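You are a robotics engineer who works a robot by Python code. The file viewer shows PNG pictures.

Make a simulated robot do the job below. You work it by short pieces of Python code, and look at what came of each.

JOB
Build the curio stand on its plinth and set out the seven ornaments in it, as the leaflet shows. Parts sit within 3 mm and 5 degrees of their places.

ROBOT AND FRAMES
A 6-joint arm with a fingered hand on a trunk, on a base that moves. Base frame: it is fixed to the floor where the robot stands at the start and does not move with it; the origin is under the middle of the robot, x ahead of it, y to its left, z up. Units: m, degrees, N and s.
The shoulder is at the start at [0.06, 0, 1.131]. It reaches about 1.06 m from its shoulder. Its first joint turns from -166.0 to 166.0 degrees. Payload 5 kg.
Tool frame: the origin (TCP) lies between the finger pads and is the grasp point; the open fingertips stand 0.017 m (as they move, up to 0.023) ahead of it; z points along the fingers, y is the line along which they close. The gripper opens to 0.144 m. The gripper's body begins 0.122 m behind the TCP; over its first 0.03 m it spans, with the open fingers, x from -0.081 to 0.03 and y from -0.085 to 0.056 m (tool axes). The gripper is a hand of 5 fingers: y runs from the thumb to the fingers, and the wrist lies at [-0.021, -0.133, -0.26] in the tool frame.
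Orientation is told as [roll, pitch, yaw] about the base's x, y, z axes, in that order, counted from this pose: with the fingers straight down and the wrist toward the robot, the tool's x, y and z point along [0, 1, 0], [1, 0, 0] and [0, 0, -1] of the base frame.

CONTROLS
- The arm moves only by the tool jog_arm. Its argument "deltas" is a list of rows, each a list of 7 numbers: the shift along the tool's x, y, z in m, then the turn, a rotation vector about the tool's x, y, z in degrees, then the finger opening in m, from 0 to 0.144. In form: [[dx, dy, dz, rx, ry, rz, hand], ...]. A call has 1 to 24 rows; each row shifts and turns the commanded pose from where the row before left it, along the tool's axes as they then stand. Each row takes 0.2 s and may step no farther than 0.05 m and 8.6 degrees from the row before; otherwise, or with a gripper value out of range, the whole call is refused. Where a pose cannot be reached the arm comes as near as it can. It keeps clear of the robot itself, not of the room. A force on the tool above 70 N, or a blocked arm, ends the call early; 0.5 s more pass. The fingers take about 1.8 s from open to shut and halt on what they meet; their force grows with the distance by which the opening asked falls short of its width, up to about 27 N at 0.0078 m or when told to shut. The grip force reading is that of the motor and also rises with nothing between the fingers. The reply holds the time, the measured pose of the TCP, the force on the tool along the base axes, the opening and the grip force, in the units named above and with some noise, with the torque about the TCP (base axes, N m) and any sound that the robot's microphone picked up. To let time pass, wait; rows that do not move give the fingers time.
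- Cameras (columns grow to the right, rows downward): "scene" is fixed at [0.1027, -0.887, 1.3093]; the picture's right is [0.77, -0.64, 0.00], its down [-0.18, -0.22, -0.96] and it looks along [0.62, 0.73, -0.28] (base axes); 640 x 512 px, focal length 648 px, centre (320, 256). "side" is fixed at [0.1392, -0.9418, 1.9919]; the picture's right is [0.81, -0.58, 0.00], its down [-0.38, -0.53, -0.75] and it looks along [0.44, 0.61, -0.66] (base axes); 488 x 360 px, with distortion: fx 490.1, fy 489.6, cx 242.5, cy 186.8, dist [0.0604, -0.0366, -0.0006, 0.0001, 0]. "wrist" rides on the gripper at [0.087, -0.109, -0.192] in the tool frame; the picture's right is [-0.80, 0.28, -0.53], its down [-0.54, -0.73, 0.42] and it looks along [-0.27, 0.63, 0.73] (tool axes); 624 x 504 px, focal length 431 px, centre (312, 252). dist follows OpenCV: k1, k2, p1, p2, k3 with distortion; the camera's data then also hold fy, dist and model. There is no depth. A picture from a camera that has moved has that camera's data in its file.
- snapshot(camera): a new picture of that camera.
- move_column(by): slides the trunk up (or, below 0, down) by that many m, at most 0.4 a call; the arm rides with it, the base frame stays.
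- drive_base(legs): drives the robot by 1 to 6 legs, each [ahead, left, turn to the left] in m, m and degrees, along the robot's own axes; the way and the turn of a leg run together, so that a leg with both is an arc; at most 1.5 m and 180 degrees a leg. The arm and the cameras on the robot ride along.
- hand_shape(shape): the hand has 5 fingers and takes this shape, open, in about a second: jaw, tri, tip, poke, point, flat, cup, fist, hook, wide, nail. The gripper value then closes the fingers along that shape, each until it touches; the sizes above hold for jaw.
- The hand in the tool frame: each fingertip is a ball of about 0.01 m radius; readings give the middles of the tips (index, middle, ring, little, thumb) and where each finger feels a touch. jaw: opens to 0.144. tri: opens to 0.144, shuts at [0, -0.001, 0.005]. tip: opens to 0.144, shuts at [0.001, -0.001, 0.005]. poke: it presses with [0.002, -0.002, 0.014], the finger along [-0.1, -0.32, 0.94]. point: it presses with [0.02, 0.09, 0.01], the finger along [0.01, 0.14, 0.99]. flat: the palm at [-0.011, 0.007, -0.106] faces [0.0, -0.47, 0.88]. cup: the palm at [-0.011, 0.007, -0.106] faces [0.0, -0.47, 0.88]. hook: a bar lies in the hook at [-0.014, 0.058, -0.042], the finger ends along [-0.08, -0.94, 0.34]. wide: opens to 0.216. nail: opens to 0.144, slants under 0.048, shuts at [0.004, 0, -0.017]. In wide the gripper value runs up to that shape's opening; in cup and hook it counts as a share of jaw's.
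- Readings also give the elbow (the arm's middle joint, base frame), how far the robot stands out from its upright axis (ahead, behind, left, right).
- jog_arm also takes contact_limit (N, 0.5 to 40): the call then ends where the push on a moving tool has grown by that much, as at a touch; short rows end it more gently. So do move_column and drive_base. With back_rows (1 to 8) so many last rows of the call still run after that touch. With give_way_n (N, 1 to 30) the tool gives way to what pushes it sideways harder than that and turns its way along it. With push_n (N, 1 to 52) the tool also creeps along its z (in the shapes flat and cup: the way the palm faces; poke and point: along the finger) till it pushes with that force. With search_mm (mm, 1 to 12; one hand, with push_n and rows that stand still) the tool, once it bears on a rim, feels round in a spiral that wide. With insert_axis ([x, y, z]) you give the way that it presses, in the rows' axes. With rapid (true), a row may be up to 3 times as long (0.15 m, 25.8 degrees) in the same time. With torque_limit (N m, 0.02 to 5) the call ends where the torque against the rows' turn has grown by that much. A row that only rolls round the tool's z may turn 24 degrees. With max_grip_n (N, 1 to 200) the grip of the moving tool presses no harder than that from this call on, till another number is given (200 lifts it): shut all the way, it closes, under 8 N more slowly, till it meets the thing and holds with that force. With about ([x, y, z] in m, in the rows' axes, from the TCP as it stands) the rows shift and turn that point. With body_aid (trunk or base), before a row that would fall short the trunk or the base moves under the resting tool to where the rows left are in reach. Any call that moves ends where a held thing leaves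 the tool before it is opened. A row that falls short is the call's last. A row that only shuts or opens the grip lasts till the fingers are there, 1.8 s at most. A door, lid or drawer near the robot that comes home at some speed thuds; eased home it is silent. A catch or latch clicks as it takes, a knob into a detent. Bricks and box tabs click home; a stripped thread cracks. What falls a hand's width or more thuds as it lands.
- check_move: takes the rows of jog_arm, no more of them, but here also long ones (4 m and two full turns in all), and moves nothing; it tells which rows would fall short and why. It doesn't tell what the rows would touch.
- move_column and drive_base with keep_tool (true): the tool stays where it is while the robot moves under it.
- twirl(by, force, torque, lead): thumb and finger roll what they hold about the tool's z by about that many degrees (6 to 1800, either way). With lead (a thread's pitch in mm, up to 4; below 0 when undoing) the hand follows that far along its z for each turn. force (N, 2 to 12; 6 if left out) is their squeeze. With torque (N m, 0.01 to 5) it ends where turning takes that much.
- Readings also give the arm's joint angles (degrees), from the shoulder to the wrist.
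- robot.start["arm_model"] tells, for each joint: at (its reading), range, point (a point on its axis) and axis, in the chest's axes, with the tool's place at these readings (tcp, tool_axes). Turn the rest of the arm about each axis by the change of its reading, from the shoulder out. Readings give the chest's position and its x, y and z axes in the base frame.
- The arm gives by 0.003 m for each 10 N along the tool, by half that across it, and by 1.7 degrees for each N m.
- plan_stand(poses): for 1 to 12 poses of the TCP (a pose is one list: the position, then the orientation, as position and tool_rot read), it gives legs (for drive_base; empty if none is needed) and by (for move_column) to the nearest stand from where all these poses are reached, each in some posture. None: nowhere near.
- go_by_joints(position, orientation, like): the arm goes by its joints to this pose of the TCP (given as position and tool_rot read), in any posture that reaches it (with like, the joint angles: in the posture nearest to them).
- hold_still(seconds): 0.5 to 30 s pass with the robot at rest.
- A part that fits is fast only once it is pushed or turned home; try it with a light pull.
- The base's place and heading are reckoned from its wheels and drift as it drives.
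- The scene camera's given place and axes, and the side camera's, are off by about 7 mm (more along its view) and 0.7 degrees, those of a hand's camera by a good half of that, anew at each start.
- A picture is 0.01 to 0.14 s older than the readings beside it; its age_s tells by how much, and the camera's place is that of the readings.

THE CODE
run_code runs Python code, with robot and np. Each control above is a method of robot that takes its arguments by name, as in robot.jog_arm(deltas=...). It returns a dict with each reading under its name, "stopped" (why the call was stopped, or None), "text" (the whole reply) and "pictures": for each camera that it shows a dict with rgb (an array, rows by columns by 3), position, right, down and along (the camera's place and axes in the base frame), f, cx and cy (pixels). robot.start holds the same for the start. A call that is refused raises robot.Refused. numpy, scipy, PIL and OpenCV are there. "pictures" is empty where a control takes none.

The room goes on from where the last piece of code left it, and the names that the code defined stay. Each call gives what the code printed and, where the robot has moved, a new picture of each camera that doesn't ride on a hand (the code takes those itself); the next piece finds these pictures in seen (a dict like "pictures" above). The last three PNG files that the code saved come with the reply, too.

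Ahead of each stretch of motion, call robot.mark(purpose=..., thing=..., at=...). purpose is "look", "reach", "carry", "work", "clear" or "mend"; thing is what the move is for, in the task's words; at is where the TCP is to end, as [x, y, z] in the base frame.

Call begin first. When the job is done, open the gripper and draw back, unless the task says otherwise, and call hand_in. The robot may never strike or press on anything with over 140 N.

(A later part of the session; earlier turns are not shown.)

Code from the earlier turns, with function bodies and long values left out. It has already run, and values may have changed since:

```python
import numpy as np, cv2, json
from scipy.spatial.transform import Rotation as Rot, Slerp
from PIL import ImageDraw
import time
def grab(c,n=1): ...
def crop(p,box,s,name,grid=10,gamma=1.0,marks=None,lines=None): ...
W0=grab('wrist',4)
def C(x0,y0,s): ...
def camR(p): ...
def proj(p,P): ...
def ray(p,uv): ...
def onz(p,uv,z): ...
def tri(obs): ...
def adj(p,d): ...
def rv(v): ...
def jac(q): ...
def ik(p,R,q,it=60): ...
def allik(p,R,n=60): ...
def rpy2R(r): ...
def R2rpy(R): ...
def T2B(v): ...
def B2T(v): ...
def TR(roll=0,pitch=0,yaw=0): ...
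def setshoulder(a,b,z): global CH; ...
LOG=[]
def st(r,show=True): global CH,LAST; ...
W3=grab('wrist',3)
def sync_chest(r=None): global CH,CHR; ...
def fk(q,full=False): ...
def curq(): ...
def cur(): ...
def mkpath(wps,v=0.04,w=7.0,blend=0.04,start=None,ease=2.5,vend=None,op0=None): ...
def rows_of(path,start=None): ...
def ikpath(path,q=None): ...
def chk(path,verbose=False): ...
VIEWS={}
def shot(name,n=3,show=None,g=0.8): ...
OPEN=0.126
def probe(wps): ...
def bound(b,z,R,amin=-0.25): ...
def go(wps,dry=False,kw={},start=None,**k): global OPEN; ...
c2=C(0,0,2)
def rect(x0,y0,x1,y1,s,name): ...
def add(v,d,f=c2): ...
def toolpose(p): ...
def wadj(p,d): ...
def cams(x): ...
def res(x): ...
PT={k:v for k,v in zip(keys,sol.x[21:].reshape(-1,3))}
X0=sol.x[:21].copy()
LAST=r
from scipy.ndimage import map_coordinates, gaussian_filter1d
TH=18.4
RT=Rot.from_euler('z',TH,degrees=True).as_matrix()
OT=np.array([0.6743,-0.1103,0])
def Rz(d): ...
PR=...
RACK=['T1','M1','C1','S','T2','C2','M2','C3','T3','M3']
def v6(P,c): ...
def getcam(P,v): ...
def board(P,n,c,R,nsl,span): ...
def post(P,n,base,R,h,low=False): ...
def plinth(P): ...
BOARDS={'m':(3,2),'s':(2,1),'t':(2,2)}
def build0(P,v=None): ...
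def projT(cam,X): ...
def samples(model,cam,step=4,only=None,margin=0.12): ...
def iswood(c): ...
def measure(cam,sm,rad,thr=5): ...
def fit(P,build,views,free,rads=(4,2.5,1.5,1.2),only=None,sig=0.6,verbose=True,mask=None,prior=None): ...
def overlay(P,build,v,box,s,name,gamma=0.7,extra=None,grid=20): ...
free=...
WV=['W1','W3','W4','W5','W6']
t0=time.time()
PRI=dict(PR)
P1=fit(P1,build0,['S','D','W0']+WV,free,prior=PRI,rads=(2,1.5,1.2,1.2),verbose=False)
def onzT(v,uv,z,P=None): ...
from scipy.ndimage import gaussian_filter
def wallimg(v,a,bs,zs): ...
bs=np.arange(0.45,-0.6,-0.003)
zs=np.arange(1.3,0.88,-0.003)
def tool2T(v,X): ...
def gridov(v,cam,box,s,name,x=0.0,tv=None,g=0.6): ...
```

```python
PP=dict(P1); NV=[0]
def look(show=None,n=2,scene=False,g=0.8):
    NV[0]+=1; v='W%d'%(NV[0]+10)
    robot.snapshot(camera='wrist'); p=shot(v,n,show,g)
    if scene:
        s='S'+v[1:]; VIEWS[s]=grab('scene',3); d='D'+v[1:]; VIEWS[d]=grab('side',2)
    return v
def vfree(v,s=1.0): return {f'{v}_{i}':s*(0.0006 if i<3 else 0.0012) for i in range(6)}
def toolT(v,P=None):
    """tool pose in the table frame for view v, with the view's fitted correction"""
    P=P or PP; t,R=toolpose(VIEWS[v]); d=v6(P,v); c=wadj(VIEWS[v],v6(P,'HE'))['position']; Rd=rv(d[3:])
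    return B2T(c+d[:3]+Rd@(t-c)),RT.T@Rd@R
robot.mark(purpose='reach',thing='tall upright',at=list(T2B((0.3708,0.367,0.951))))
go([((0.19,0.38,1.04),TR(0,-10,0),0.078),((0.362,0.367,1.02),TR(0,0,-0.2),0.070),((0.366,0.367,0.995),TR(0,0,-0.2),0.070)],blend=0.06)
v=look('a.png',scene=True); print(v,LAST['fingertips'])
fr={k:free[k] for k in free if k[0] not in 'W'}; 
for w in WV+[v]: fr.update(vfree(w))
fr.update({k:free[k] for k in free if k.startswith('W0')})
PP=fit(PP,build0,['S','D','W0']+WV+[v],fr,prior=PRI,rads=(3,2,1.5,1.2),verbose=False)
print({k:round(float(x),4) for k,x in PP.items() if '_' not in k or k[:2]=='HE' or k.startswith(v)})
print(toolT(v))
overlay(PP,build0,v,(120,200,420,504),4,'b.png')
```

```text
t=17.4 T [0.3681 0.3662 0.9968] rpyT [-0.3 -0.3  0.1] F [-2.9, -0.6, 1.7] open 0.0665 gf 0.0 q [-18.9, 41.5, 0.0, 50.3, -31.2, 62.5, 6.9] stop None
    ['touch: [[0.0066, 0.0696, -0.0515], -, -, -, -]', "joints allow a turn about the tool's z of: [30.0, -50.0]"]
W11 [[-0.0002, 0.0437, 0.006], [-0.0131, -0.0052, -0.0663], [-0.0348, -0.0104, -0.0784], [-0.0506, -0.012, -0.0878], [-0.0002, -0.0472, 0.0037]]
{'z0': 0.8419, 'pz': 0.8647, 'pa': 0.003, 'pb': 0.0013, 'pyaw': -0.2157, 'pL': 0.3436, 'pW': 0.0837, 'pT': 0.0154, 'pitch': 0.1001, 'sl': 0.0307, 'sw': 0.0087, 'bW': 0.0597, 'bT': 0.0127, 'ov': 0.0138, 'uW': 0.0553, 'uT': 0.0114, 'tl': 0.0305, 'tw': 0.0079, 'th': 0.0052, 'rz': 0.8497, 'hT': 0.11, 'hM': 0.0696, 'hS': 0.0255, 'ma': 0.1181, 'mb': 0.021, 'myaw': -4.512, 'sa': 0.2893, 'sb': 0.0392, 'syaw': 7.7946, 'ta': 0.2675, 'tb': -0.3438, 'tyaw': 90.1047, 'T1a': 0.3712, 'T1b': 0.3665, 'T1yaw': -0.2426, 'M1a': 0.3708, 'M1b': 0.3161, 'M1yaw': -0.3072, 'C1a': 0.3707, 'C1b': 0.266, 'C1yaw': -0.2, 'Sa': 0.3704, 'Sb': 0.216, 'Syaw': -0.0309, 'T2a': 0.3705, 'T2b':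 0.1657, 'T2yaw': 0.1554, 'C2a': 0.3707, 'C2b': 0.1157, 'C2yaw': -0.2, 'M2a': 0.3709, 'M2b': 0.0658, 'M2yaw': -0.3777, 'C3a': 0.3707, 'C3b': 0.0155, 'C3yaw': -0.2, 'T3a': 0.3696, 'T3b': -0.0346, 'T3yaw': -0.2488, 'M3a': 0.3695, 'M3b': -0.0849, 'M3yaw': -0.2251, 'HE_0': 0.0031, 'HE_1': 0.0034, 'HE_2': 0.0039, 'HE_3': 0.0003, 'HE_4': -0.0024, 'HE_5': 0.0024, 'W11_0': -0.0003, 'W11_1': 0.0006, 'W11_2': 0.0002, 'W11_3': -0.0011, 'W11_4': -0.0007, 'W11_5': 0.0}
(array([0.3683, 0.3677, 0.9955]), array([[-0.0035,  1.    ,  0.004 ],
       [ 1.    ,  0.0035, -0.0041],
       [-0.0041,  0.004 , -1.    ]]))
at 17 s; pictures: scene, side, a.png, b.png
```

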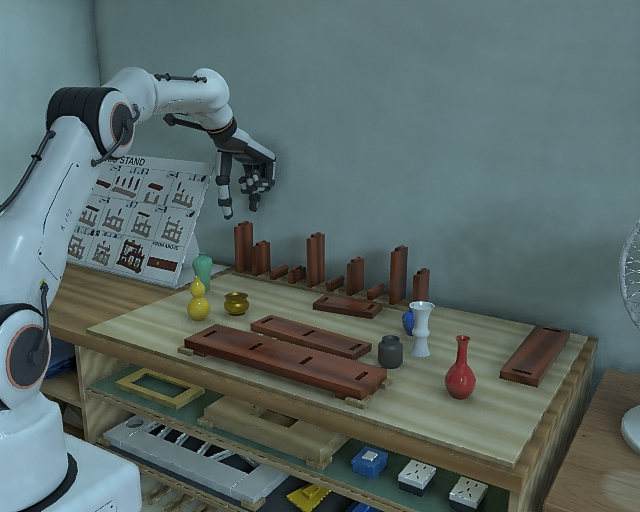

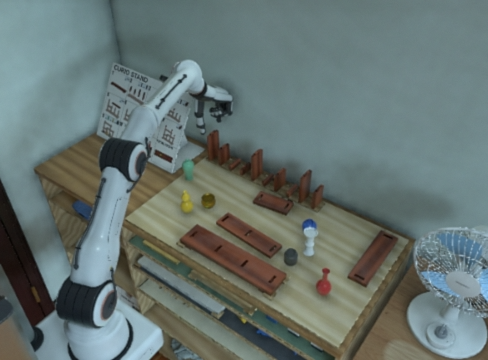

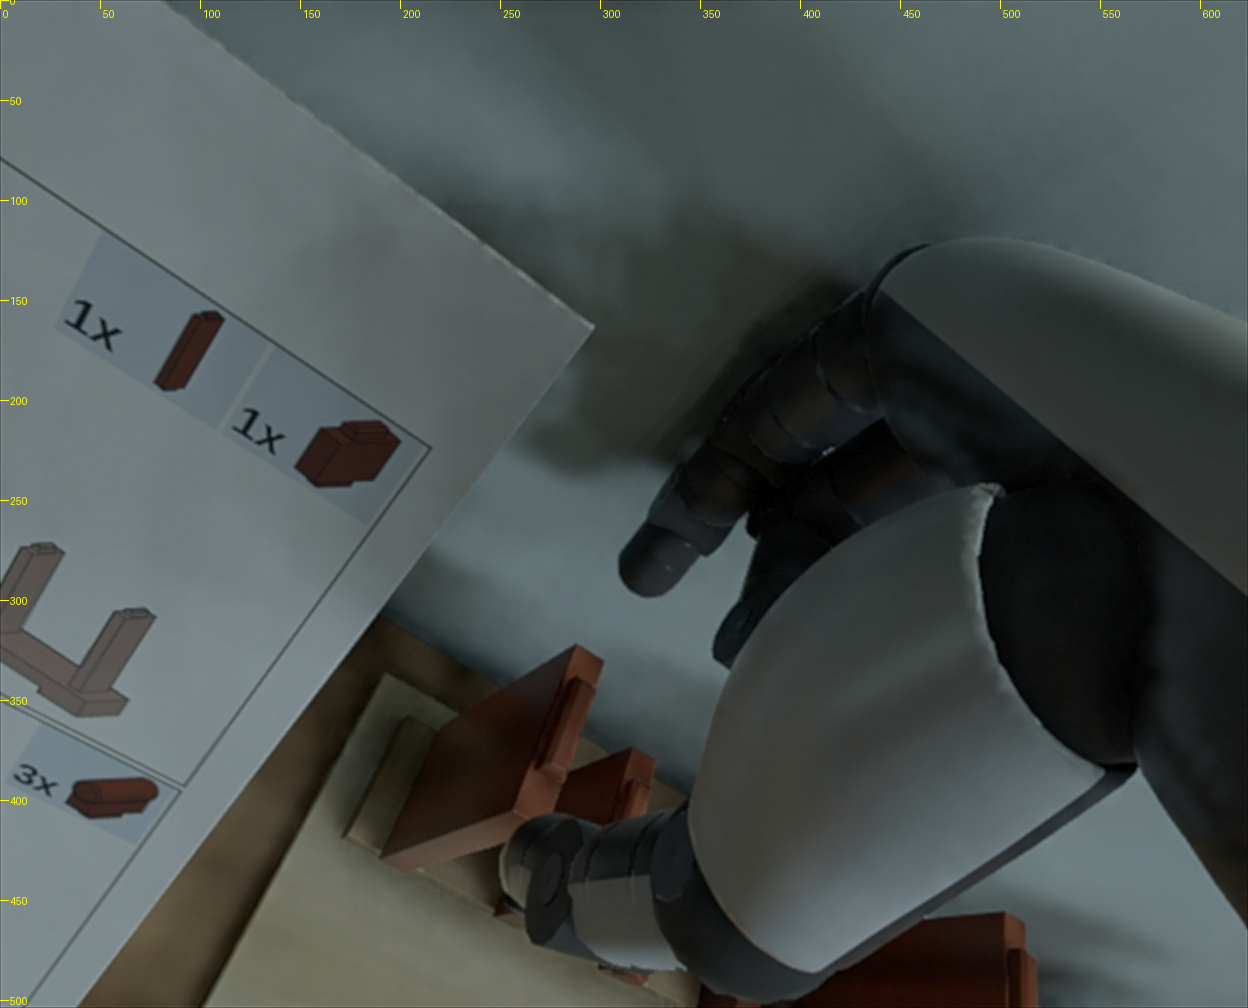

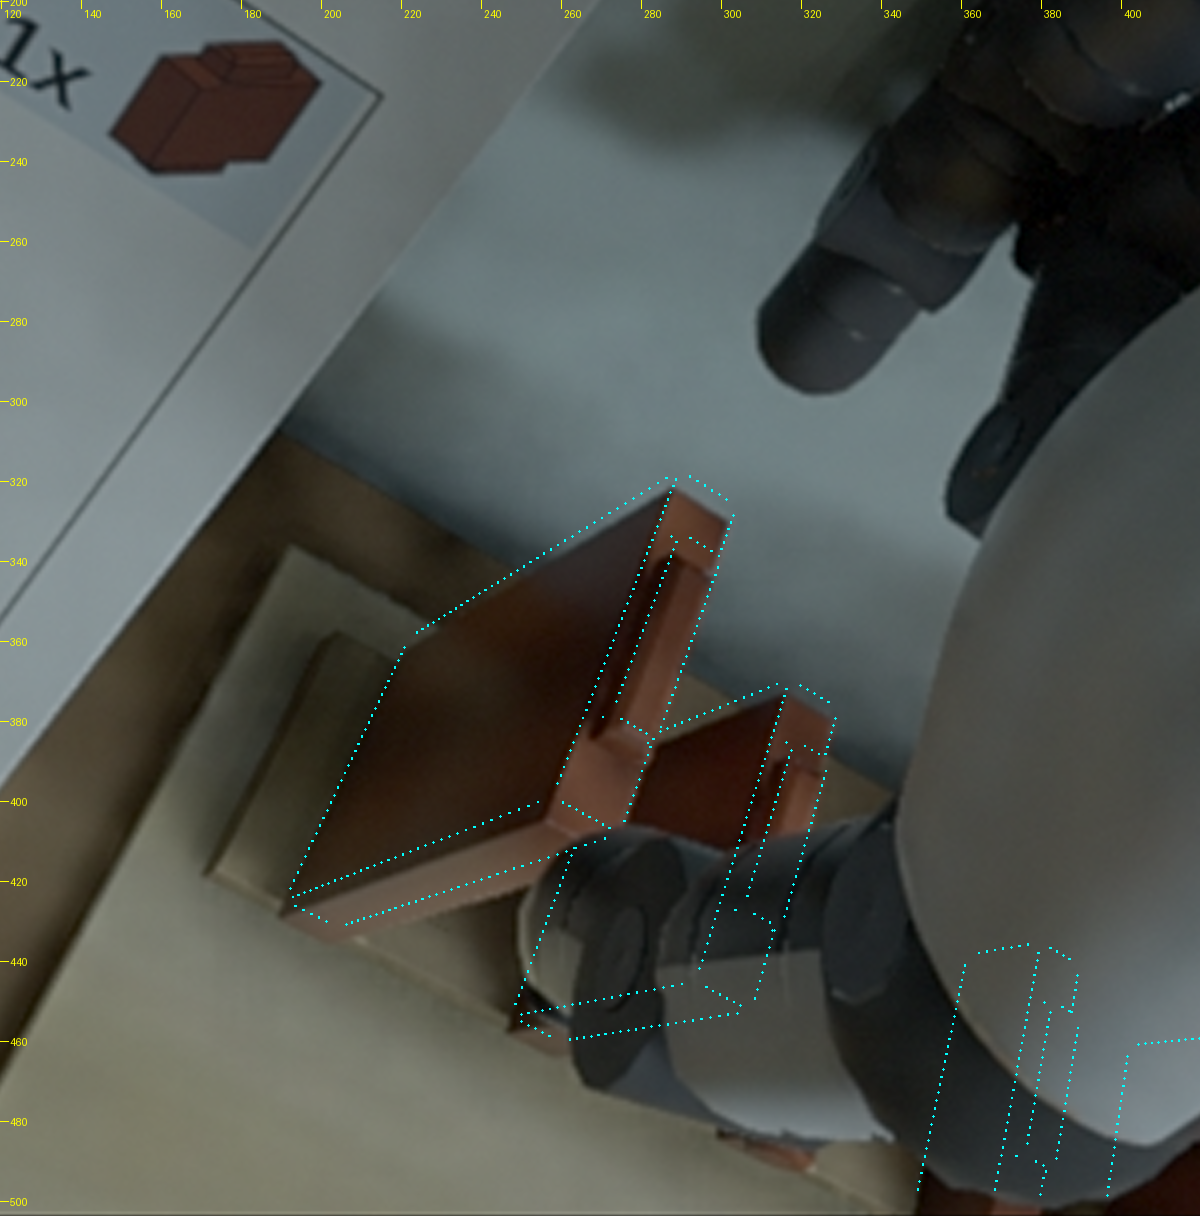

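```python
def vfree(v,s=1.0): return {f'{v}_{i}':s*(0.0015 if i<3 else 0.003) for i in range(6)}
Q=fit(PP,build0,[v],vfree(v,3),rads=(7,5,3,2,1.2),only=['T1','M1'],prior={})
fr={k:free[k] for k in free if k[0] not in 'W'}; fr.update({k:free[k] for k in free if k.startswith('W0')})
for w in WV+[v]: fr.update(vfree(w,0.7))
PP=fit(Q,build0,['S','D','W0']+WV+[v],fr,prior=PRI,rads=(2,1.5,1.2,1.2),verbose=False)
print({k:round(float(x),4) for k,x in PP.items() if '_' not in k or k[:2]=='HE' or k[0]=='W'})
print(toolT(v), B2T(toolpose(VIEWS[v])[0]))
overlay(PP,build0,v,(160,240,380,480),5,'b.png',extra=tool2T(v,LAST['fingertips']))
for pos in [(0.003,0.15,0.925),(0.003,0.15,0.96),(0.003,0.05,0.925),(0.003,0.05,0.98),(0.003,-0.05,0.98),(0.003,0.15,1.06),(0.003,0.15,1.1),(0.003,-0.05,1.1)]:
    out=[]
    for pit in (-3,-4,-5,-6):
        R=TR(0,pit,0); path=[(T2B((0.15,pos[1],1.05)),R,0.06),(T2B((0.02,pos[1],pos[2])),R,0.06),(T2B(pos),R,0.06),(T2B(np.array(pos)-[0.003,0,0]),R,0.06)]
        out.append((robot.check_move(deltas=rows_of(path)).get('would fall short') or 'ok')[:12])
    print(pos,out)
```

```text
{'W11': (141, 0.16)}
W11_0=0.0038(0.0007); W11_1=0.0027(0.0004); W11_2=-0.0008(0.0005); W11_3=-0.0030(0.0011); W11_4=-0.0005(0.0020); W11_5=-0.0060(0.0018)
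{'z0': 0.8429, 'pz': 0.8656, 'pa': 0.0034, 'pb': 0.001, 'pyaw': -0.124, 'pL': 0.3435, 'pW': 0.0837, 'pT': 0.0154, 'pitch': 0.1001, 'sl': 0.0307, 'sw': 0.0087, 'bW': 0.0597, 'bT': 0.0127, 'ov': 0.0138, 'uW': 0.0555, 'uT': 0.0114, 'tl': 0.0298, 'tw': 0.0079, 'th': 0.0051, 'rz': 0.8511, 'hT': 0.1097, 'hM': 0.0695, 'hS': 0.0251, 'ma': 0.1184, 'mb': 0.0209, 'myaw': -4.4189, 'sa': 0.2896, 'sb': 0.0394, 'syaw': 7.9043, 'ta': 0.2685, 'tb': -0.3435, 'tyaw': 90.2195, 'T1a': 0.3702, 'T1b': 0.3664, 'T1yaw': -0.0394, 'M1a': 0.3704, 'M1b': 0.3161, 'M1yaw': -0.2286, 'C1a': 0.3707, 'C1b': 0.266, 'C1yaw': -0.2, 'Sa': 0.3702, 'Sb': 0.2162, 'Syaw': 0.0882, 'T2a': 0.3702, 'T2b': 0.1658, 'T2yaw': 0.1654, 'C2a': 0.3707, 'C2b': 0.1157, 'C2yaw': -0.2, 'M2a': 0.3707, 'M2b': 0.066, 'M2yaw': -0.2833, 'C3a': 0.3707, 'C3b': 0.0155, 'C3yaw': -0.2, 'T3a': 0.3697, 'T3b': -0.0344, 'T3yaw': -0.2321, 'M3a': 0.3696, 'M3b': -0.0845, 'M3yaw': -0.1571, 'HE_0': 0.0025, 'HE_1': 0.0041, 'HE_2': 0.0031, 'HE_3': 0.0003, 'HE_4': -0.0024, 'HE_5': 0.0005, 'W0_0': 0.0011, 'W0_1': -0.0008, 'W0_2': 0.0004, 'W0_3': 0.0002, 'W0_4': 0.0001, 'W0_5': 0.0073, 'W1_0': -0.0001, 'W1_1': -0.0001, 'W1_2': 0.0001, 'W1_3': 0.0002, 'W1_4': 0.0, 'W1_5': 0.0008, 'W3_0': -0.0009, 'W3_1': -0.0005, 'W3_2': 0.0001, 'W3_3': 0.0002, 'W3_4': -0.001, 'W3_5': 0.0002, 'W4_0': 0.0006, 'W4_1': 0.0001, 'W4_2': 0.0001, 'W4_3': -0.0004, 'W4_4': 0.001, 'W4_5': -0.0016, 'W5_0': 0.0009, 'W5_1': 0.0003, 'W5_2': -0.0008, 'W5_3': 0.002, 'W5_4': -0.0006, 'W5_5': 0.0018, 'W6_0': -0.0007, 'W6_1': -0.0006, 'W6_2': -0.0006, 'W6_3': -0.0005, 'W6_4': 0.002, 'W6_5': -0.0017, 'W11_0': 0.001, 'W11_1': 0.0014, 'W11_2': -0.0004, 'W11_3': -0.0021, 'W11_4': -0.0021, 'W11_5': 0.0007}
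(array([0.37  , 0.3679, 0.9952]), array([[-0.0042,  1.    ,  0.0051],
       [ 1.    ,  0.0042, -0.0055],
       [-0.0055,  0.0051, -1.    ]])) [0.3683 0.3673 0.9952]
(0.003, 0.15, 0.925) ['ok', 'ok', 'ok', 'ok']
(0.003, 0.15, 0.96) ['ok', 'ok', 'ok', 'row 4 (row 4']
(0.003, 0.05, 0.925) ['ok', 'ok', 'ok', 'ok']
(0.003, 0.05, 0.98) ['ok', 'ok', 'ok', 'ok']
(0.003, -0.05, 0.98) ['ok', 'ok', 'ok', 'ok']
(0.003, 0.15, 1.06) ['row 4 (row 4', 'row 3, 4 (ro', 'row 3, 4 (ro', 'row 3, 4 (ro']
(0.003, 0.15, 1.1) ['ok', 'row 3, 4 (ro', 'row 3, 4 (ro', 'row 3, 4 (ro']
(0.003, -0.05, 1.1) ['ok', 'ok', 'ok', 'ok']
at 17 s; pictures: scene, side, b.png
```

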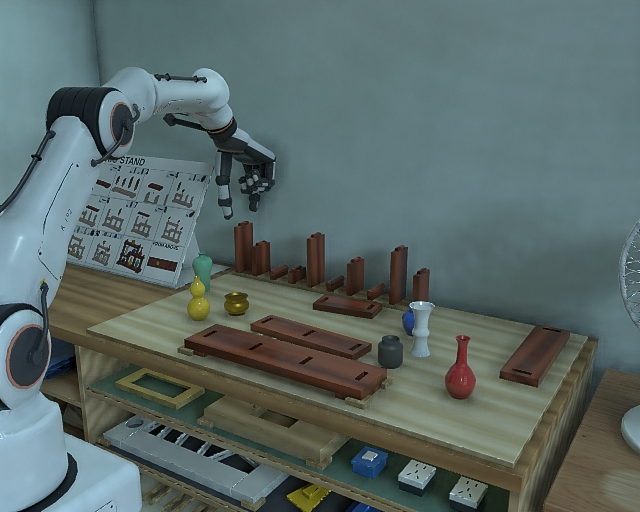

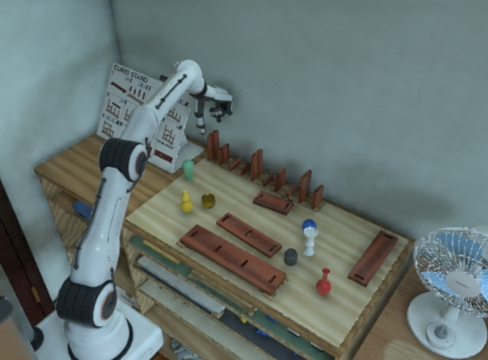

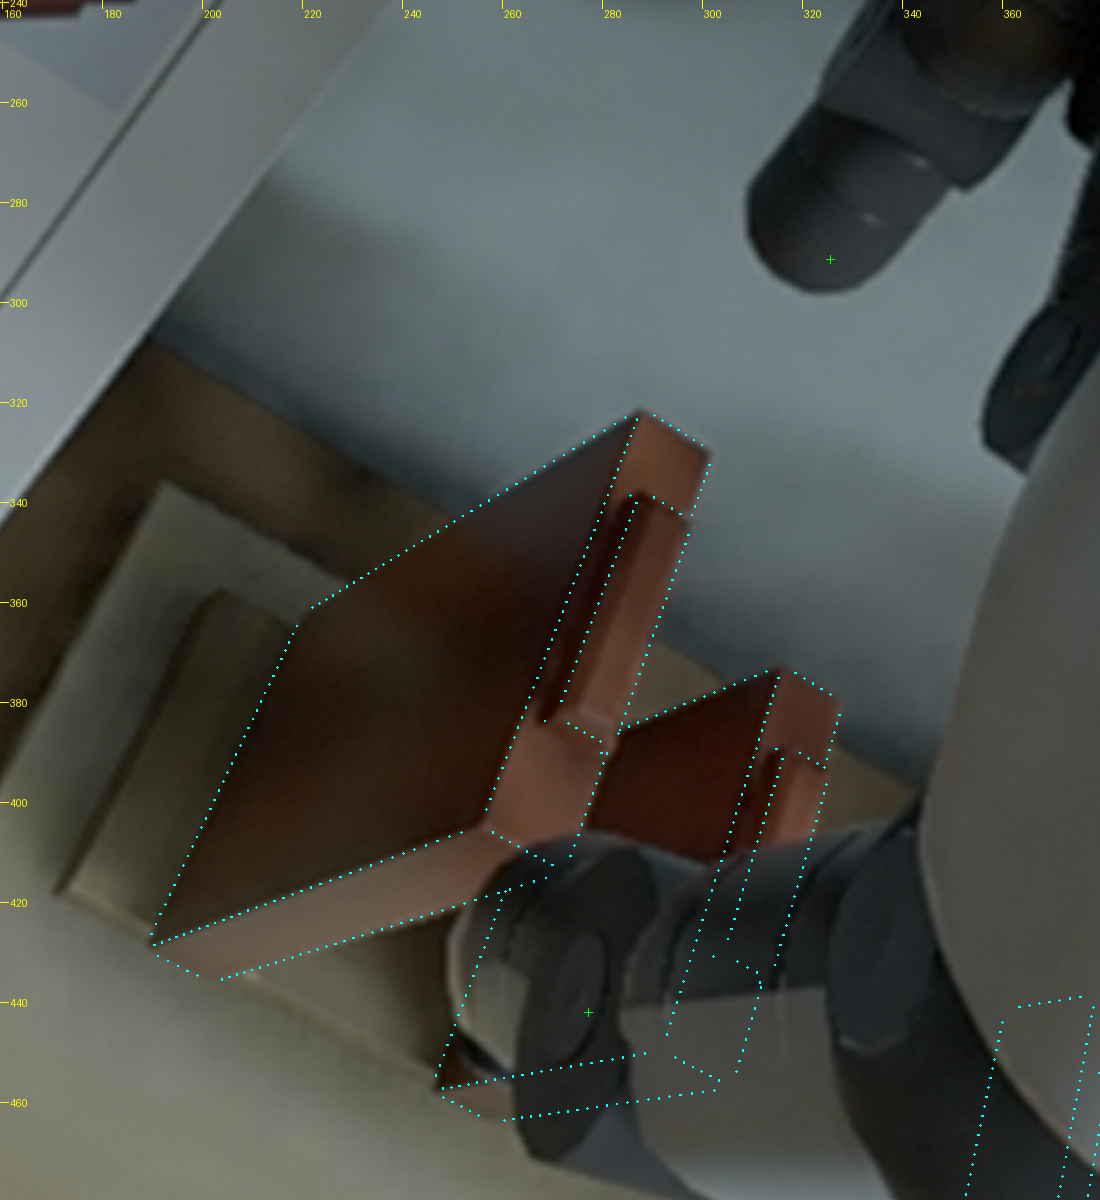

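```python
def startof(v):
    t,R=toolT(v); return T2B(t),RT@R
def tipsT(): 
    return np.array(LAST['fingertips'])[[0,4]]
def grip(o=0.0,n=None,**kw):
    global OPEN
    k=dict(kw)
    if n: k['max_grip_n']=n
    r=robot.jog_arm(deltas=[[0,0,0,0,0,0,o]],**k); OPEN=o; st(r); print('   tips',tipsT().tolist(),'torque',r['torque']); return r
camh=wadj(VIEWS[v],v6(PP,'HE')); print(projT(camh,tool2T(v,LAST['fingertips']))[0])
RG=TR(0,-4,0)
go([((0.3685,0.3664,0.985),RG,0.067),((0.3695,0.3664,0.952),RG,0.067)],start=startof(v),v=0.012,w=3,ease=1.2,kw=dict(contact_limit=6))
print(tipsT())
v=look('a.png')
```

```text
[325.644  288.7275]
t=20.0 T [0.3665 0.3655 0.9535] rpyT [ 0.4 -3.7 -0.6] F [0.2, -0.1, 0.3] open 0.0674 gf 0.2 q [-19.2, 37.8, 0.0, 63.3, -31.8, 48.1, 17.7] stop None
    ["joints allow a turn about the tool's z of: [50.0, -60.0]"]
[[-0.0004  0.0442  0.0053]
 [-0.0003 -0.0453  0.0034]]
at 20 s; pictures: scene, side, a.png
```

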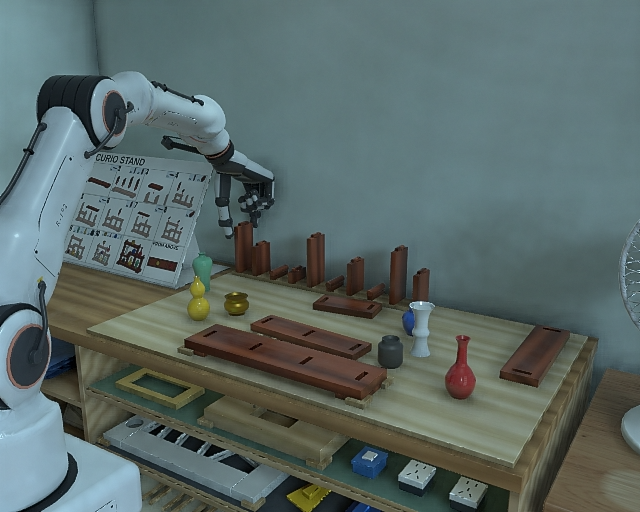

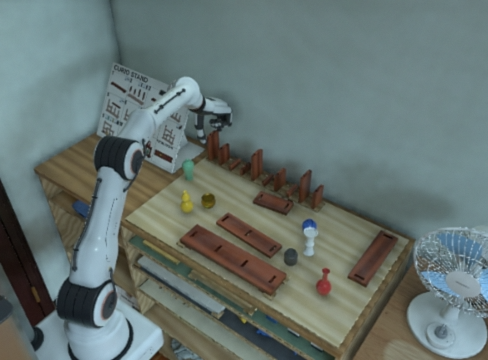

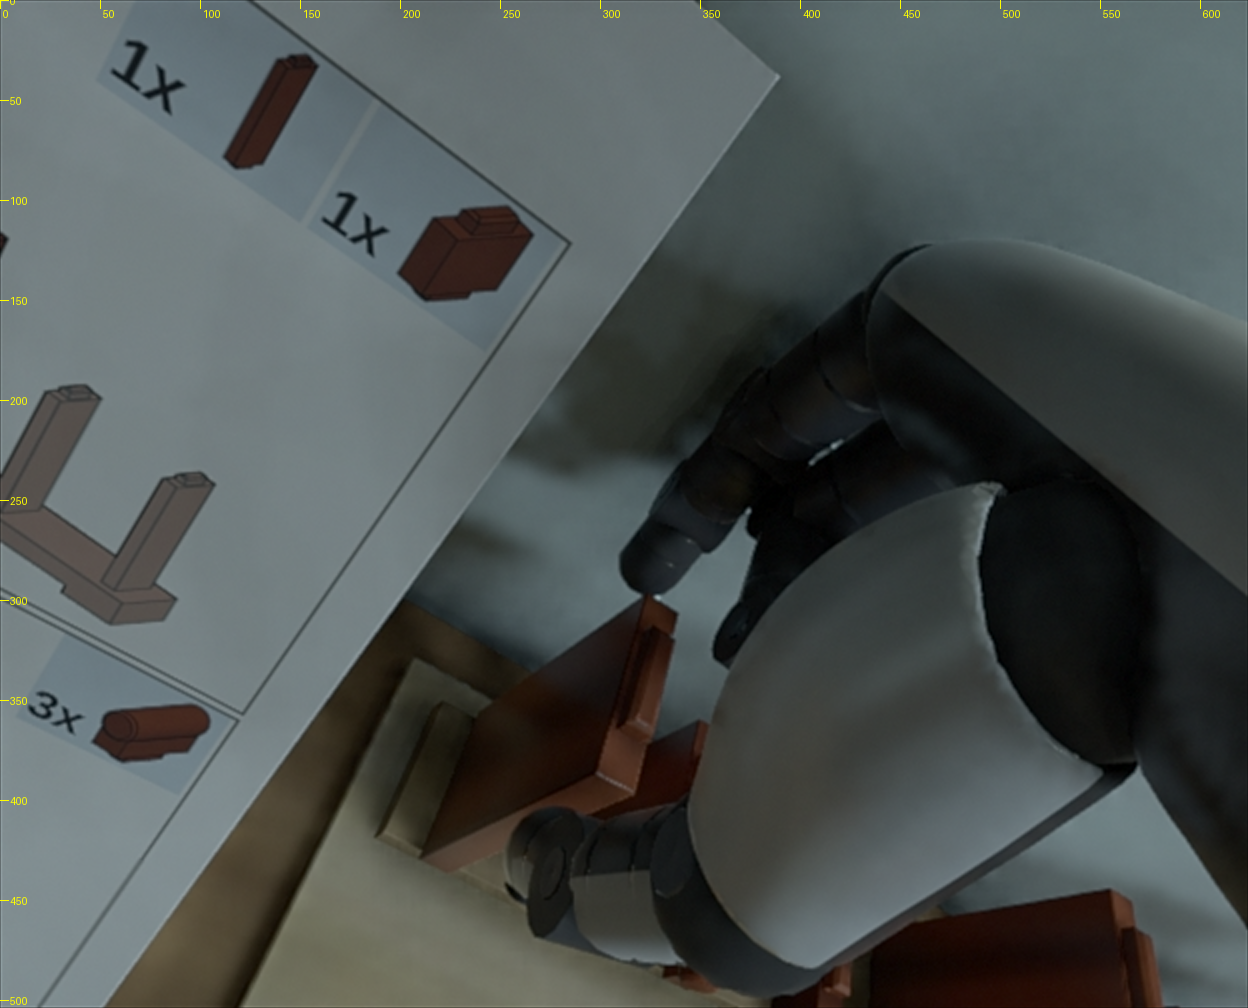

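```python
TIPOBS={'W12':(324.8,282.3),'W11':(324.5,282.8),'W6':(328.9,272.3),'W5':(331.7,262.3),'W4':(334.5,253.2),'W3':(338.5,242.5)}
def tippred(v,d): return projT(wadj(VIEWS[v],d),tool2T(v,VIEWS[v]['r']['fingertips'][0]))[0]
for w,o in TIPOBS.items(): print(w,tippred(w,np.zeros(6))-o,tippred(w,v6(PP,'HE'))-o)
VIEWS['S12']=grab('scene',4)
Q=fit(PP,build0,[v],vfree(v,3),rads=(7,5,3,2,1.2),only=['T1','M1'],prior={})
print(toolT(v,Q))
t,R=toolT(v,Q); X=np.array(LAST['fingertips'])@R.T+t; print(X[[0,4]])
overlay(Q,build0,'S12',(205,180,295,280),12,'a.png',extra=X,grid=10)
overlay(Q,build0,v,(200,240,380,480),5,'b.png',extra=X)
```

```text
W12 [-1.4475  0.5458] [1.9695 5.5387]
W11 [-2.252   0.9249] [1.144  5.9275]
W6 [-3.7342  0.324 ] [-0.3615  5.0494]
W5 [-3.9445  1.8819] [-0.5942  6.3903]
W4 [-2.7286  3.6922] [0.6102 7.998 ]
W3 [-2.1905  3.5963] [1.169  7.6776]
{'W12': (121, 0.13)}
W12_0=0.0017(0.0006); W12_1=0.0020(0.0004); W12_2=-0.0011(0.0004); W12_3=-0.0052(0.0011); W12_4=-0.0011(0.0020); W12_5=-0.0013(0.0021)
(array([0.369 , 0.3673, 0.9528]), array([[ 0.0109,  0.9979,  0.0643],
       [ 0.9999, -0.0111,  0.0032],
       [ 0.0039,  0.0642, -0.9979]]))
[[0.4135 0.3664 0.9503]
 [0.324  0.3675 0.9465]]
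at 20 s; pictures: a.png, b.png
```

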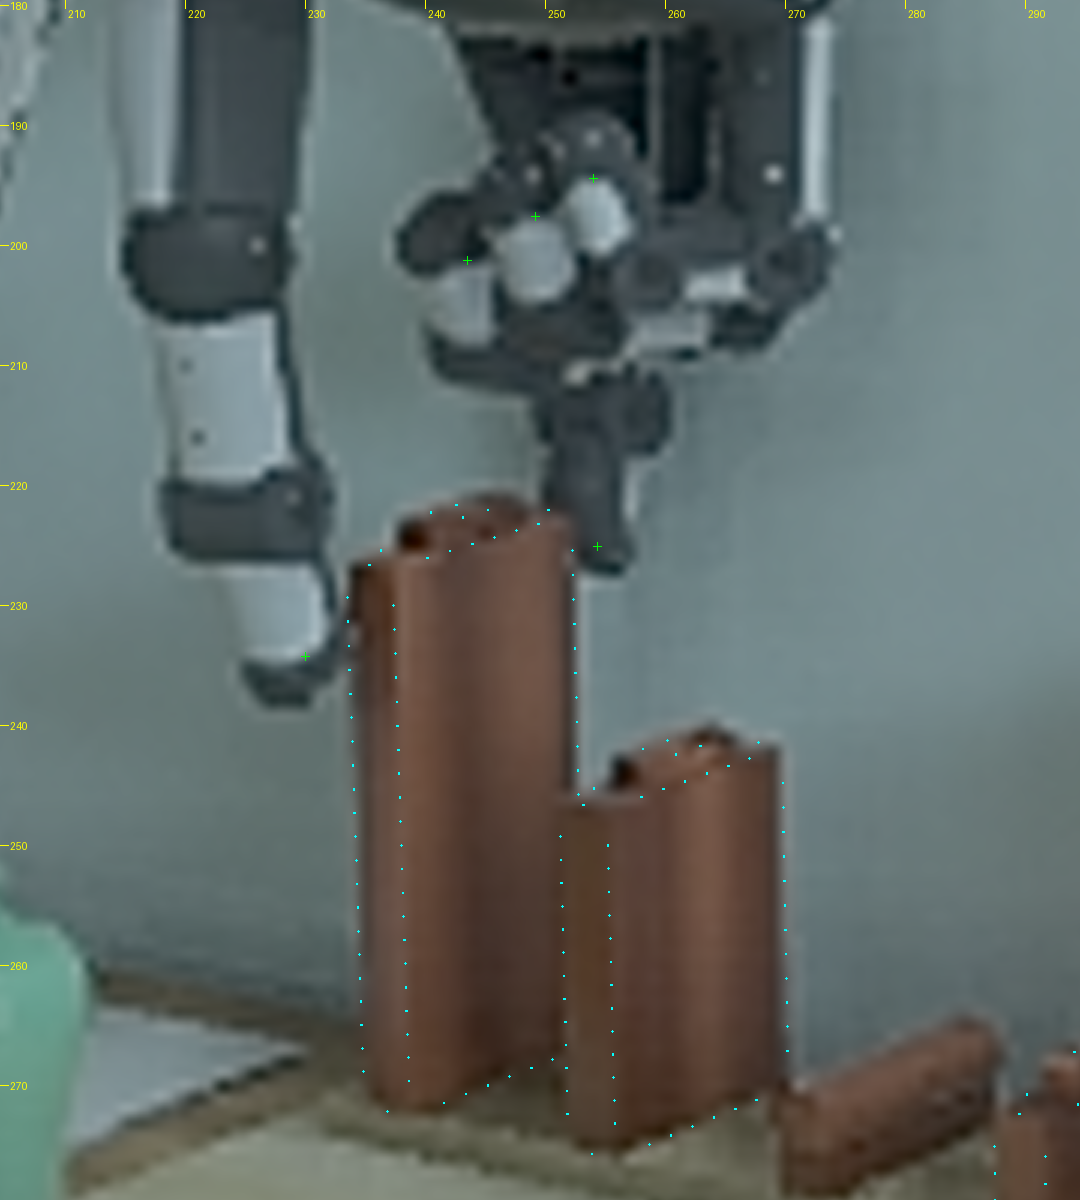

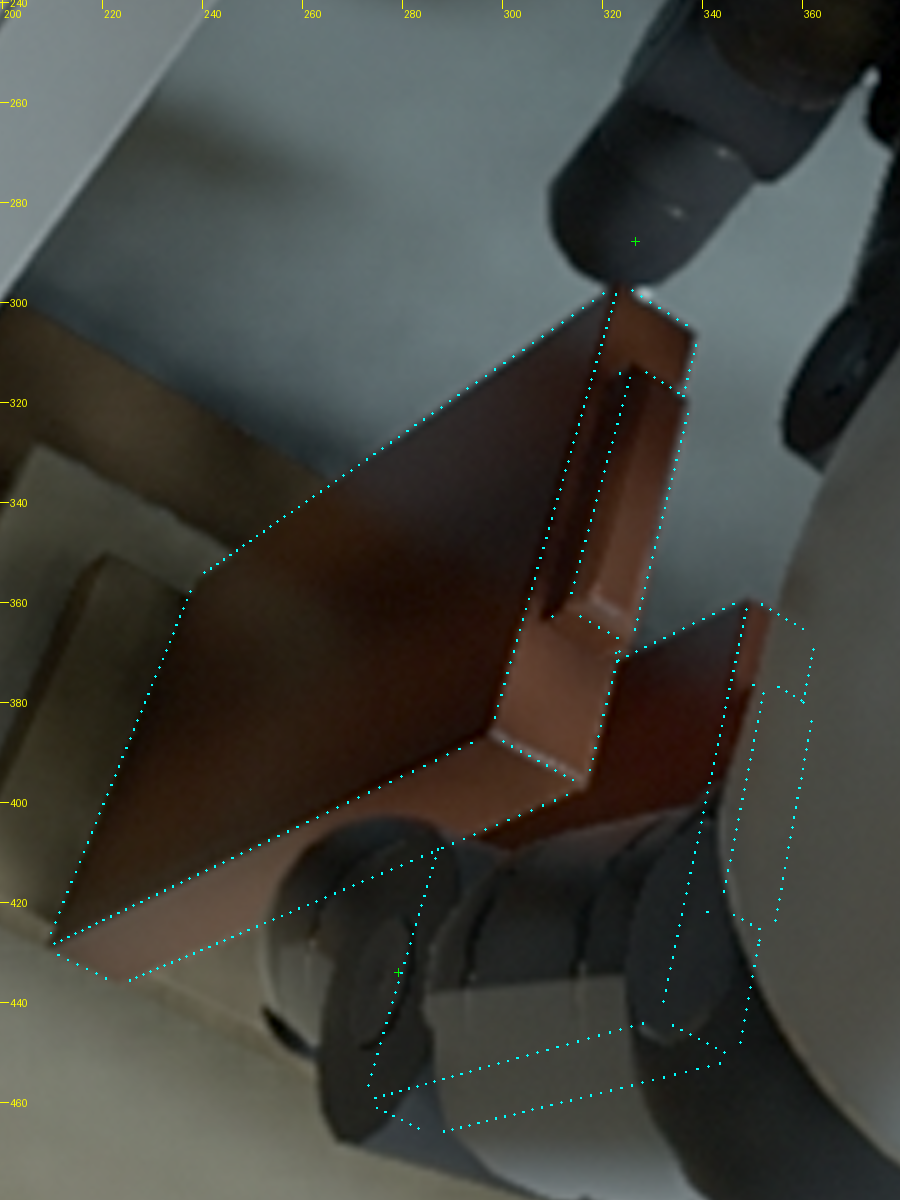

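```python
def fit(P,build,views,free,rads=(4,2.5,1.5,1.2),only=None,sig=0.6,verbose=True,mask=None,prior=None,extra=None):
    P=dict(P); names=list(free); sg=np.array([free[k] for k in names]); xp=np.array([(P if prior is None else prior).get(k,0.) for k in names]); x=np.array([P.get(k,0.) for k in names])
    for rad in rads:
        M={}
        for v in views:
            cam=getcam(P,v); m=measure(cam,samples(build(P,v),cam,only=only,step=4 if v[0]!='D' else 5),rad)
            if mask: m=[s for s in m if mask(v,s)]
            if m:
                nm=np.array([s[0] for s in m]); M[v]=([(n,np.where(nm==n)[0]) for n in set(nm)],np.array([s[1] for s in m]),np.array([s[2] for s in m]),np.array([s[3] for s in m]))
        def rs(x,split=False):
            Q=dict(P); Q.update(zip(names,x)); r={}
            for v,(gs,U,q,nr) in M.items():
                mod=build(Q,v); X=np.zeros_like(U)
                for n,ix in gs: c,h,R,_=mod[n]; X[ix]=c+(U[ix]*h)@R.T
                r[v]=((projT(getcam(Q,v),X)-q)*nr).sum(1)
            if extra: r['x']=extra(Q)
            return r if split else np.concatenate(list(r.values()))
        r0=rs(x); J=np.stack([(rs(x+np.eye(len(x))[i]*sg[i]*0.01)-r0)/0.01 for i in range(len(x))],1); dz=np.zeros(len(x))
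        nx=len(extra(P)) if extra else 0
        for it in range(8):
            r=r0+J@dz; w=1/(1+(r/max(0.4,rad*0.3))**2)/sig**2
            if nx: w[-nx:]=1
            Hs=J.T@(J*w[:,None])+np.eye(len(x)); dz=-np.linalg.solve(Hs,J.T@(w*r0)+(x-xp)/sg)
        x=x+dz*sg; P.update(zip(names,x))
    sd=np.sqrt(np.diag(np.linalg.inv(Hs)))*sg
    if verbose:
        print({v:(len(r),round(float(np.median(np.abs(r))),2)) for v,r in rs(x,True).items()})
        print('; '.join('%s=%.4f(%.4f)'%(k,a,b) for k,a,b in zip(names,x,sd) if verbose==2 or not(k[0]=='W' and '_' in k)))
    return P
def tipres(P):
    r=[]
    for w,o in TIPOBS.items(): r+=list((tippred(w,v6(P,'HE'))-o)/2.0)
    t,R=toolT('W12',P); X=np.array(VIEWS['W12']['r']['fingertips'])[[0,4]]@R.T+t
    r+=list(((projT(getcam(P,'S'),X)-[(253.3,223.5),(228.7,233.7)])/0.6).ravel())
    return np.array(r)
WV+=['W11','W12']
fr={k:free[k] for k in free if k[0] not in 'W'}; fr.update({k:free[k] for k in free if k.startswith('W0')})
for w in WV: fr.update(vfree(w,0.7))
PP=fit(Q,build0,['S','D','W0']+WV,fr,prior=PRI,rads=(2,1.5,1.2,1.2),extra=tipres)
print(tipres(PP)); print({w:np.round(v6(PP,w)*1000,1).tolist() for w in WV})
print(toolT('W12'))
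```

```text
{'S': (554, 0.11), 'D': (224, 0.1), 'W0': (504, 0.1), 'W1': (628, 0.11), 'W3': (566, 0.06), 'W4': (776, 0.09), 'W5': (238, 0.16), 'W6': (97, 0.13), 'W11': (177, 0.15), 'W12': (196, 0.13), 'x': (16, 0.53)}
z0=0.8408(0.0008); pz=0.8636(0.0008); pa=0.0023(0.0008); pb=-0.0017(0.0007); pL=0.3432(0.0006); pW=0.0836(0.0001); pT=0.0153(0.0001); sl=0.0307(0.0002); sw=0.0086(0.0001); bW=0.0597(0.0001); bT=0.0127(0.0001); ov=0.0137(0.0001); uW=0.0554(0.0002); uT=0.0113(0.0001); tl=0.0297(0.0002); tw=0.0078(0.0001); th=0.0052(0.0001); rz=0.8488(0.0009); hT=0.1098(0.0003); hM=0.0695(0.0003); hS=0.0258(0.0003); pitch=0.1000(0.0002); pyaw=-0.0888(0.0807); ma=0.1172(0.0008); mb=0.0183(0.0006); myaw=-4.3788(0.0869); sa=0.2881(0.0008); sb=0.0368(0.0007); syaw=7.9279(0.1515); ta=0.2673(0.0010); tb=-0.3457(0.0009); tyaw=90.2474(0.1251); T1a=0.3684(0.0009); T1b=0.3636(0.0007); T1yaw=0.1381(0.1472); M1a=0.3687(0.0009); M1b=0.3133(0.0007); M1yaw=-0.1849(0.2432); Sa=0.3685(0.0009); Sb=0.2134(0.0007); Syaw=0.0578(0.3674); T2a=0.3685(0.0009); T2b=0.1632(0.0007); T2yaw=0.1686(0.2549); M2a=0.3693(0.0009); M2b=0.0635(0.0007); M2yaw=-0.2616(0.2519); T3a=0.3683(0.0009); T3b=-0.0368(0.0007); T3yaw=-0.1803(0.3059); M3a=0.3681(0.0010); M3b=-0.0869(0.0007); M3yaw=-0.1489(0.2995); S_0=0.0078(0.0019); S_1=-0.0097(0.0018); S_2=-0.0034(0.0016); S_3=0.0036(0.0007); S_4=-0.0081(0.0009); S_5=0.0071(0.0014); D_0=0.0039(0.0036); D_1=0.0016(0.0035); D_2=0.0022(0.0042); D_3=0.0042(0.0025); D_4=0.0008(0.0024); D_5=0.0115(0.0018); HE_0=-0.0004(0.0006); HE_1=0.0031(0.0008); HE_2=0.0057(0.0008); HE_3=0.0007(0.0009); HE_4=-0.0032(0.0008); HE_5=0.0003(0.0015)
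[ 0.5112 -0.0311  0.0939  0.1678 -0.635  -0.2598 -0.7313  0.4266 -0.1039  1.2572  0.2017  1.0979  0.5972  0.557   1.0123 -1.2149]
{'W1': [0.0, 0.3, 0.1, 0.8, -0.1, 1.0], 'W3': [-0.8, -0.1, 0.3, 0.8, -1.0, 0.4], 'W4': [0.5, 0.3, 0.3, 0.2, 0.8, -1.4], 'W5': [0.6, 0.2, -0.5, 2.5, -0.4, 1.9], 'W6': [-0.9, -0.7, -0.7, -0.6, 2.0, -2.3], 'W11': [0.4, 1.1, -0.2, -1.5, -2.0, 0.8], 'W12': [1.1, 0.9, -0.7, -2.6, -0.6, 0.9]}
(array([0.3684, 0.3672, 0.9529]), array([[ 0.0087,  0.9979,  0.0646],
       [ 0.9999, -0.0091,  0.006 ],
       [ 0.0065,  0.0645, -0.9979]]))
at 20 s; pictures: none, as the robot has not moved
```

```python
go([((0.3680,0.3640,0.949),TR(0,-4,0),0.064)],start=startof('W12'),v=0.006,ease=1)
r=grip(0.0); print(r['text'])
v=look('a.png')
```

```text
t=20.8 T [0.3659 0.3615 0.9499] rpyT [ 0.  -3.9 -0.1] F [-0.4, -0.1, 0.6] open 0.0637 gf 0.0 q [-19.0, 37.6, 0.0, 64.3, -31.8, 47.0, 17.6] stop None
    ["joints allow a turn about the tool's z of: [50.0, -70.0]"]
t=22.1 T [0.3659 0.3615 0.9498] rpyT [ 0.  -3.9 -0.1] F [-0.1, 0.8, -0.2] open 0.0502 gf 27.4 q [-19.0, 37.6, 0.0, 64.3, -31.9, 47.0, 17.7] stop None
    ['mean force: [-0.17, -0.26, 0.1]', 'touch: [[-0.0001, 0.0294, 0.0046], -, -, -, [-0.0002, -0.0266, 0.0052]]', "joints allow a turn about the tool's z of: [50.0, -70.0]"]
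   tips [[-0.0005, 0.0359, 0.0048], [-0.0002, -0.0351, 0.004]] torque [0.02, 0.01, 0.0]
clock: 22.1
position: [0.9074, 0.3482, 0.9498]
tool_rot: [0.0, -3.9, 18.3]
contact_force: [-0.1, 0.8, -0.2]
mean force: [-0.17, -0.26, 0.1]
torque: [0.02, 0.01, 0.0]
opening: 0.0502
gripper_force: 27.4
shape: tip
fingertips: [[-0.0005, 0.0359, 0.0048], [-0.0122, -0.0053, -0.075], [-0.0351, -0.0106, -0.0856], [-0.0506, -0.0106, -0.0942], [-0.0002, -0.0351, 0.004]]
touch: [[-0.0001, 0.0294, 0.0046], -, -, -, [-0.0002, -0.0266, 0.0052]]
joint angles: [-19.0, 37.6, 0.0, 64.3, -31.9, 47.0, 17.7]
elbow: [0.4446, 0.0281, 1.2485]
joints allow a turn about the tool's z of: [50.0, -70.0]
trunk travel left (down, up): [-0.4, 0.19]
robot x, y, heading: [0.1914, -0.1423, 18.6]
stands out: [0.901, 0.319, 0.341, 0.319]
chest position: [0.195, -0.1379, 0.9902]
chest axes: [[0.948, 0.3182, -0.0016], [-0.3182, 0.948, -0.0011], [0.0012, 0.0015, 1.0]]
at 22 s; pictures: scene, side, a.png
```

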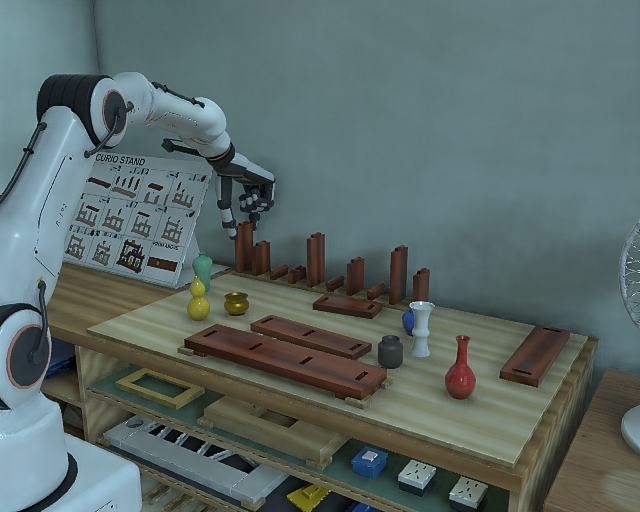

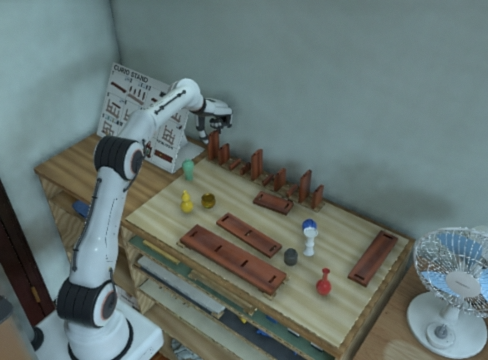

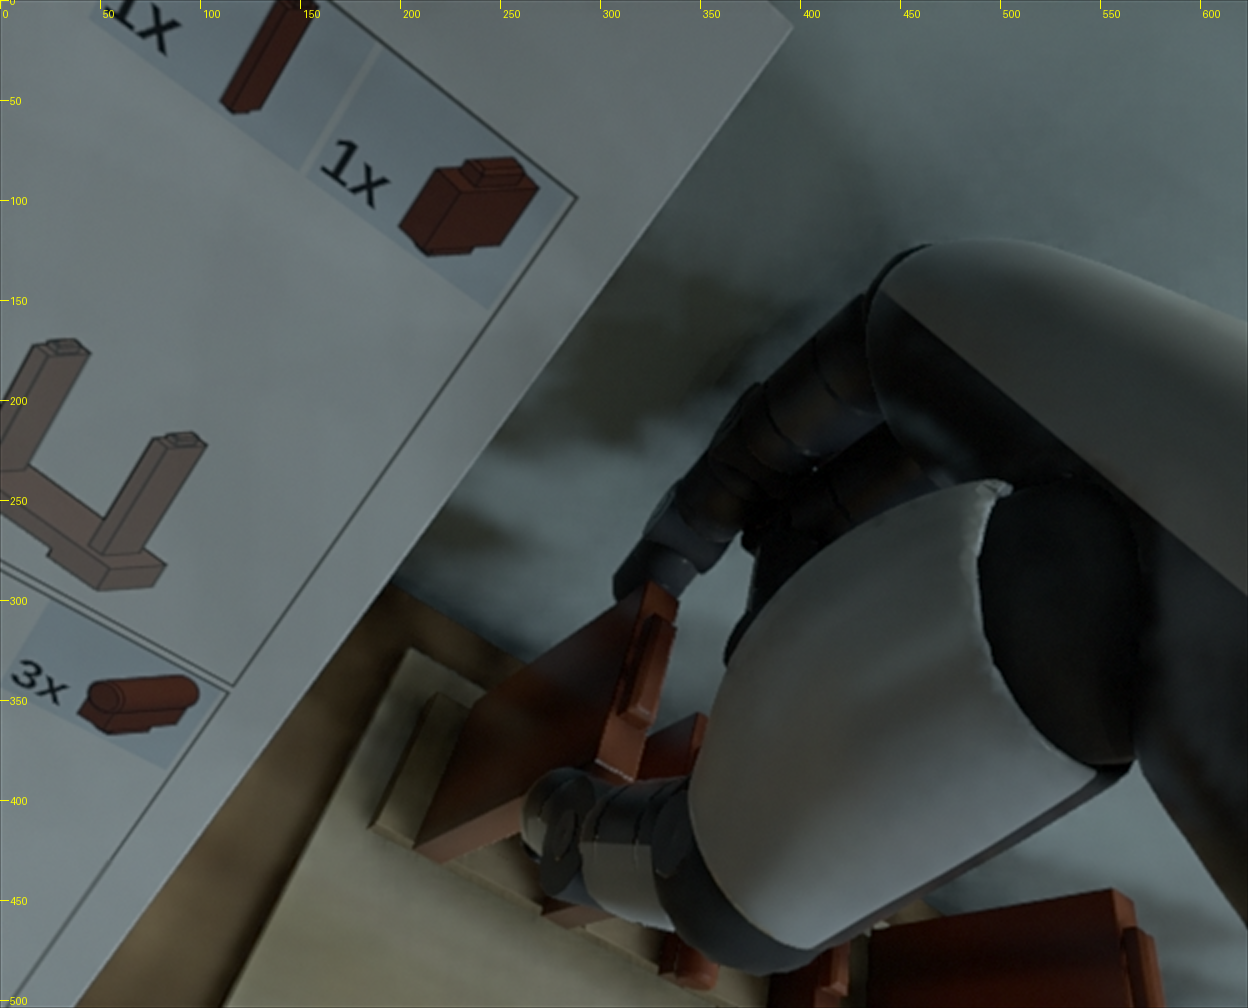

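```python
def loc(v,P=None,build=None,only=None,s=1.5,rads=(6,4,2,1.2),verbose=True):
    global PP
    PP=fit(P or PP,build or build0,[v],vfree(v,s),rads=rads,only=only,prior={},verbose=verbose); return toolT(v)
t,R=loc(v,only=['T1','M1']); print(t,R2rpy(R))
# part pose in the tool frame (origin: middle of the lower shoulder)
base=np.array([PP['T1a'],PP['T1b'],PP['rz']]); HOLD=(R.T@(base-t),R.T@Rz(PP['T1yaw'])); print(HOLD)
def slotpos(i): return np.array([PP['pa'],PP['pb'],PP['pz']])+Rz(PP['pyaw'])@[0,(1.5-i)*0.1,0]
def tool_for(base,Rp,H=None):
    H=H or HOLD; R=Rp@H[1].T; return base-R@H[0],RT@R
tp,Rp=tool_for(slotpos(2)+[0,0,0.014],Rz(PP['pyaw'])); print(tp,R2rpy(RT.T@Rp))
robot.mark(purpose='carry',thing='tall upright',at=list(T2B(tp-[0,0,0.014])))
R0=RT@R
r=go([(t+[0,0,0.014],R0,0)],start=startof(v),v=0.006,ease=1,kw=dict(contact_limit=20)); print(r['text'])
```

```text
{'W13': (139, 0.19)}

[0.3683 0.3638 0.948 ] [-0.4651 -3.8234  0.1908]
(array([ 0.0005, -0.0066,  0.099 ]), array([[-0.0004,  1.    , -0.0081],
       [ 0.9978,  0.0009,  0.0667],
       [ 0.0667, -0.0081, -0.9977]]))
[ 0.0022 -0.0514  0.9768] [-0.4651 -3.8234 -0.0362]
t=23.4 T [0.3666 0.3637 0.9635] rpyT [-0.1 -4.  -0.1] F [-0.4, -0.3, -0.6] open 0.0499 gf 26.9 q [-19.1, 37.1, 0.0, 63.0, -31.8, 49.0, 16.4] stop None
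    ['touch: [[-0.0003, 0.0295, 0.0048], -, -, -, [0.0003, -0.0272, 0.0054]]', "joints allow a turn about the tool's z of: [50.0, -60.0]"]
clock: 23.4
position: [0.9074, 0.3505, 0.9635]
tool_rot: [-0.1, -4.0, 18.3]
contact_force: [-0.4, -0.3, -0.6]
torque: [0.0, -0.01, -0.01]
opening: 0.0499
gripper_force: 26.9
shape: tip
fingertips: [[-0.0005, 0.0359, 0.0048], [-0.0122, -0.0032, -0.083], [-0.0364, -0.0068, -0.0925], [-0.052, -0.0077, -0.0999], [-0.0002, -0.0351, 0.004]]
touch: [[-0.0003, 0.0295, 0.0048], -, -, -, [0.0003, -0.0272, 0.0054]]
joint angles: [-19.1, 37.1, 0.0, 63.0, -31.8, 49.0, 16.4]
elbow: [0.4416, 0.0285, 1.2484]
joints allow a turn about the tool's z of: [50.0, -60.0]
trunk travel left (down, up): [-0.4, 0.19]
robot x, y, heading: [0.1914, -0.1423, 18.6]
stands out: [0.9, 0.319, 0.342, 0.319]
chest position: [0.1949, -0.1379, 0.9902]
chest axes: [[0.948, 0.3182, -0.0016], [-0.3182, 0.948, -0.0011], [0.0012, 0.0015, 1.0]]
at 23 s; pictures: scene, side
```

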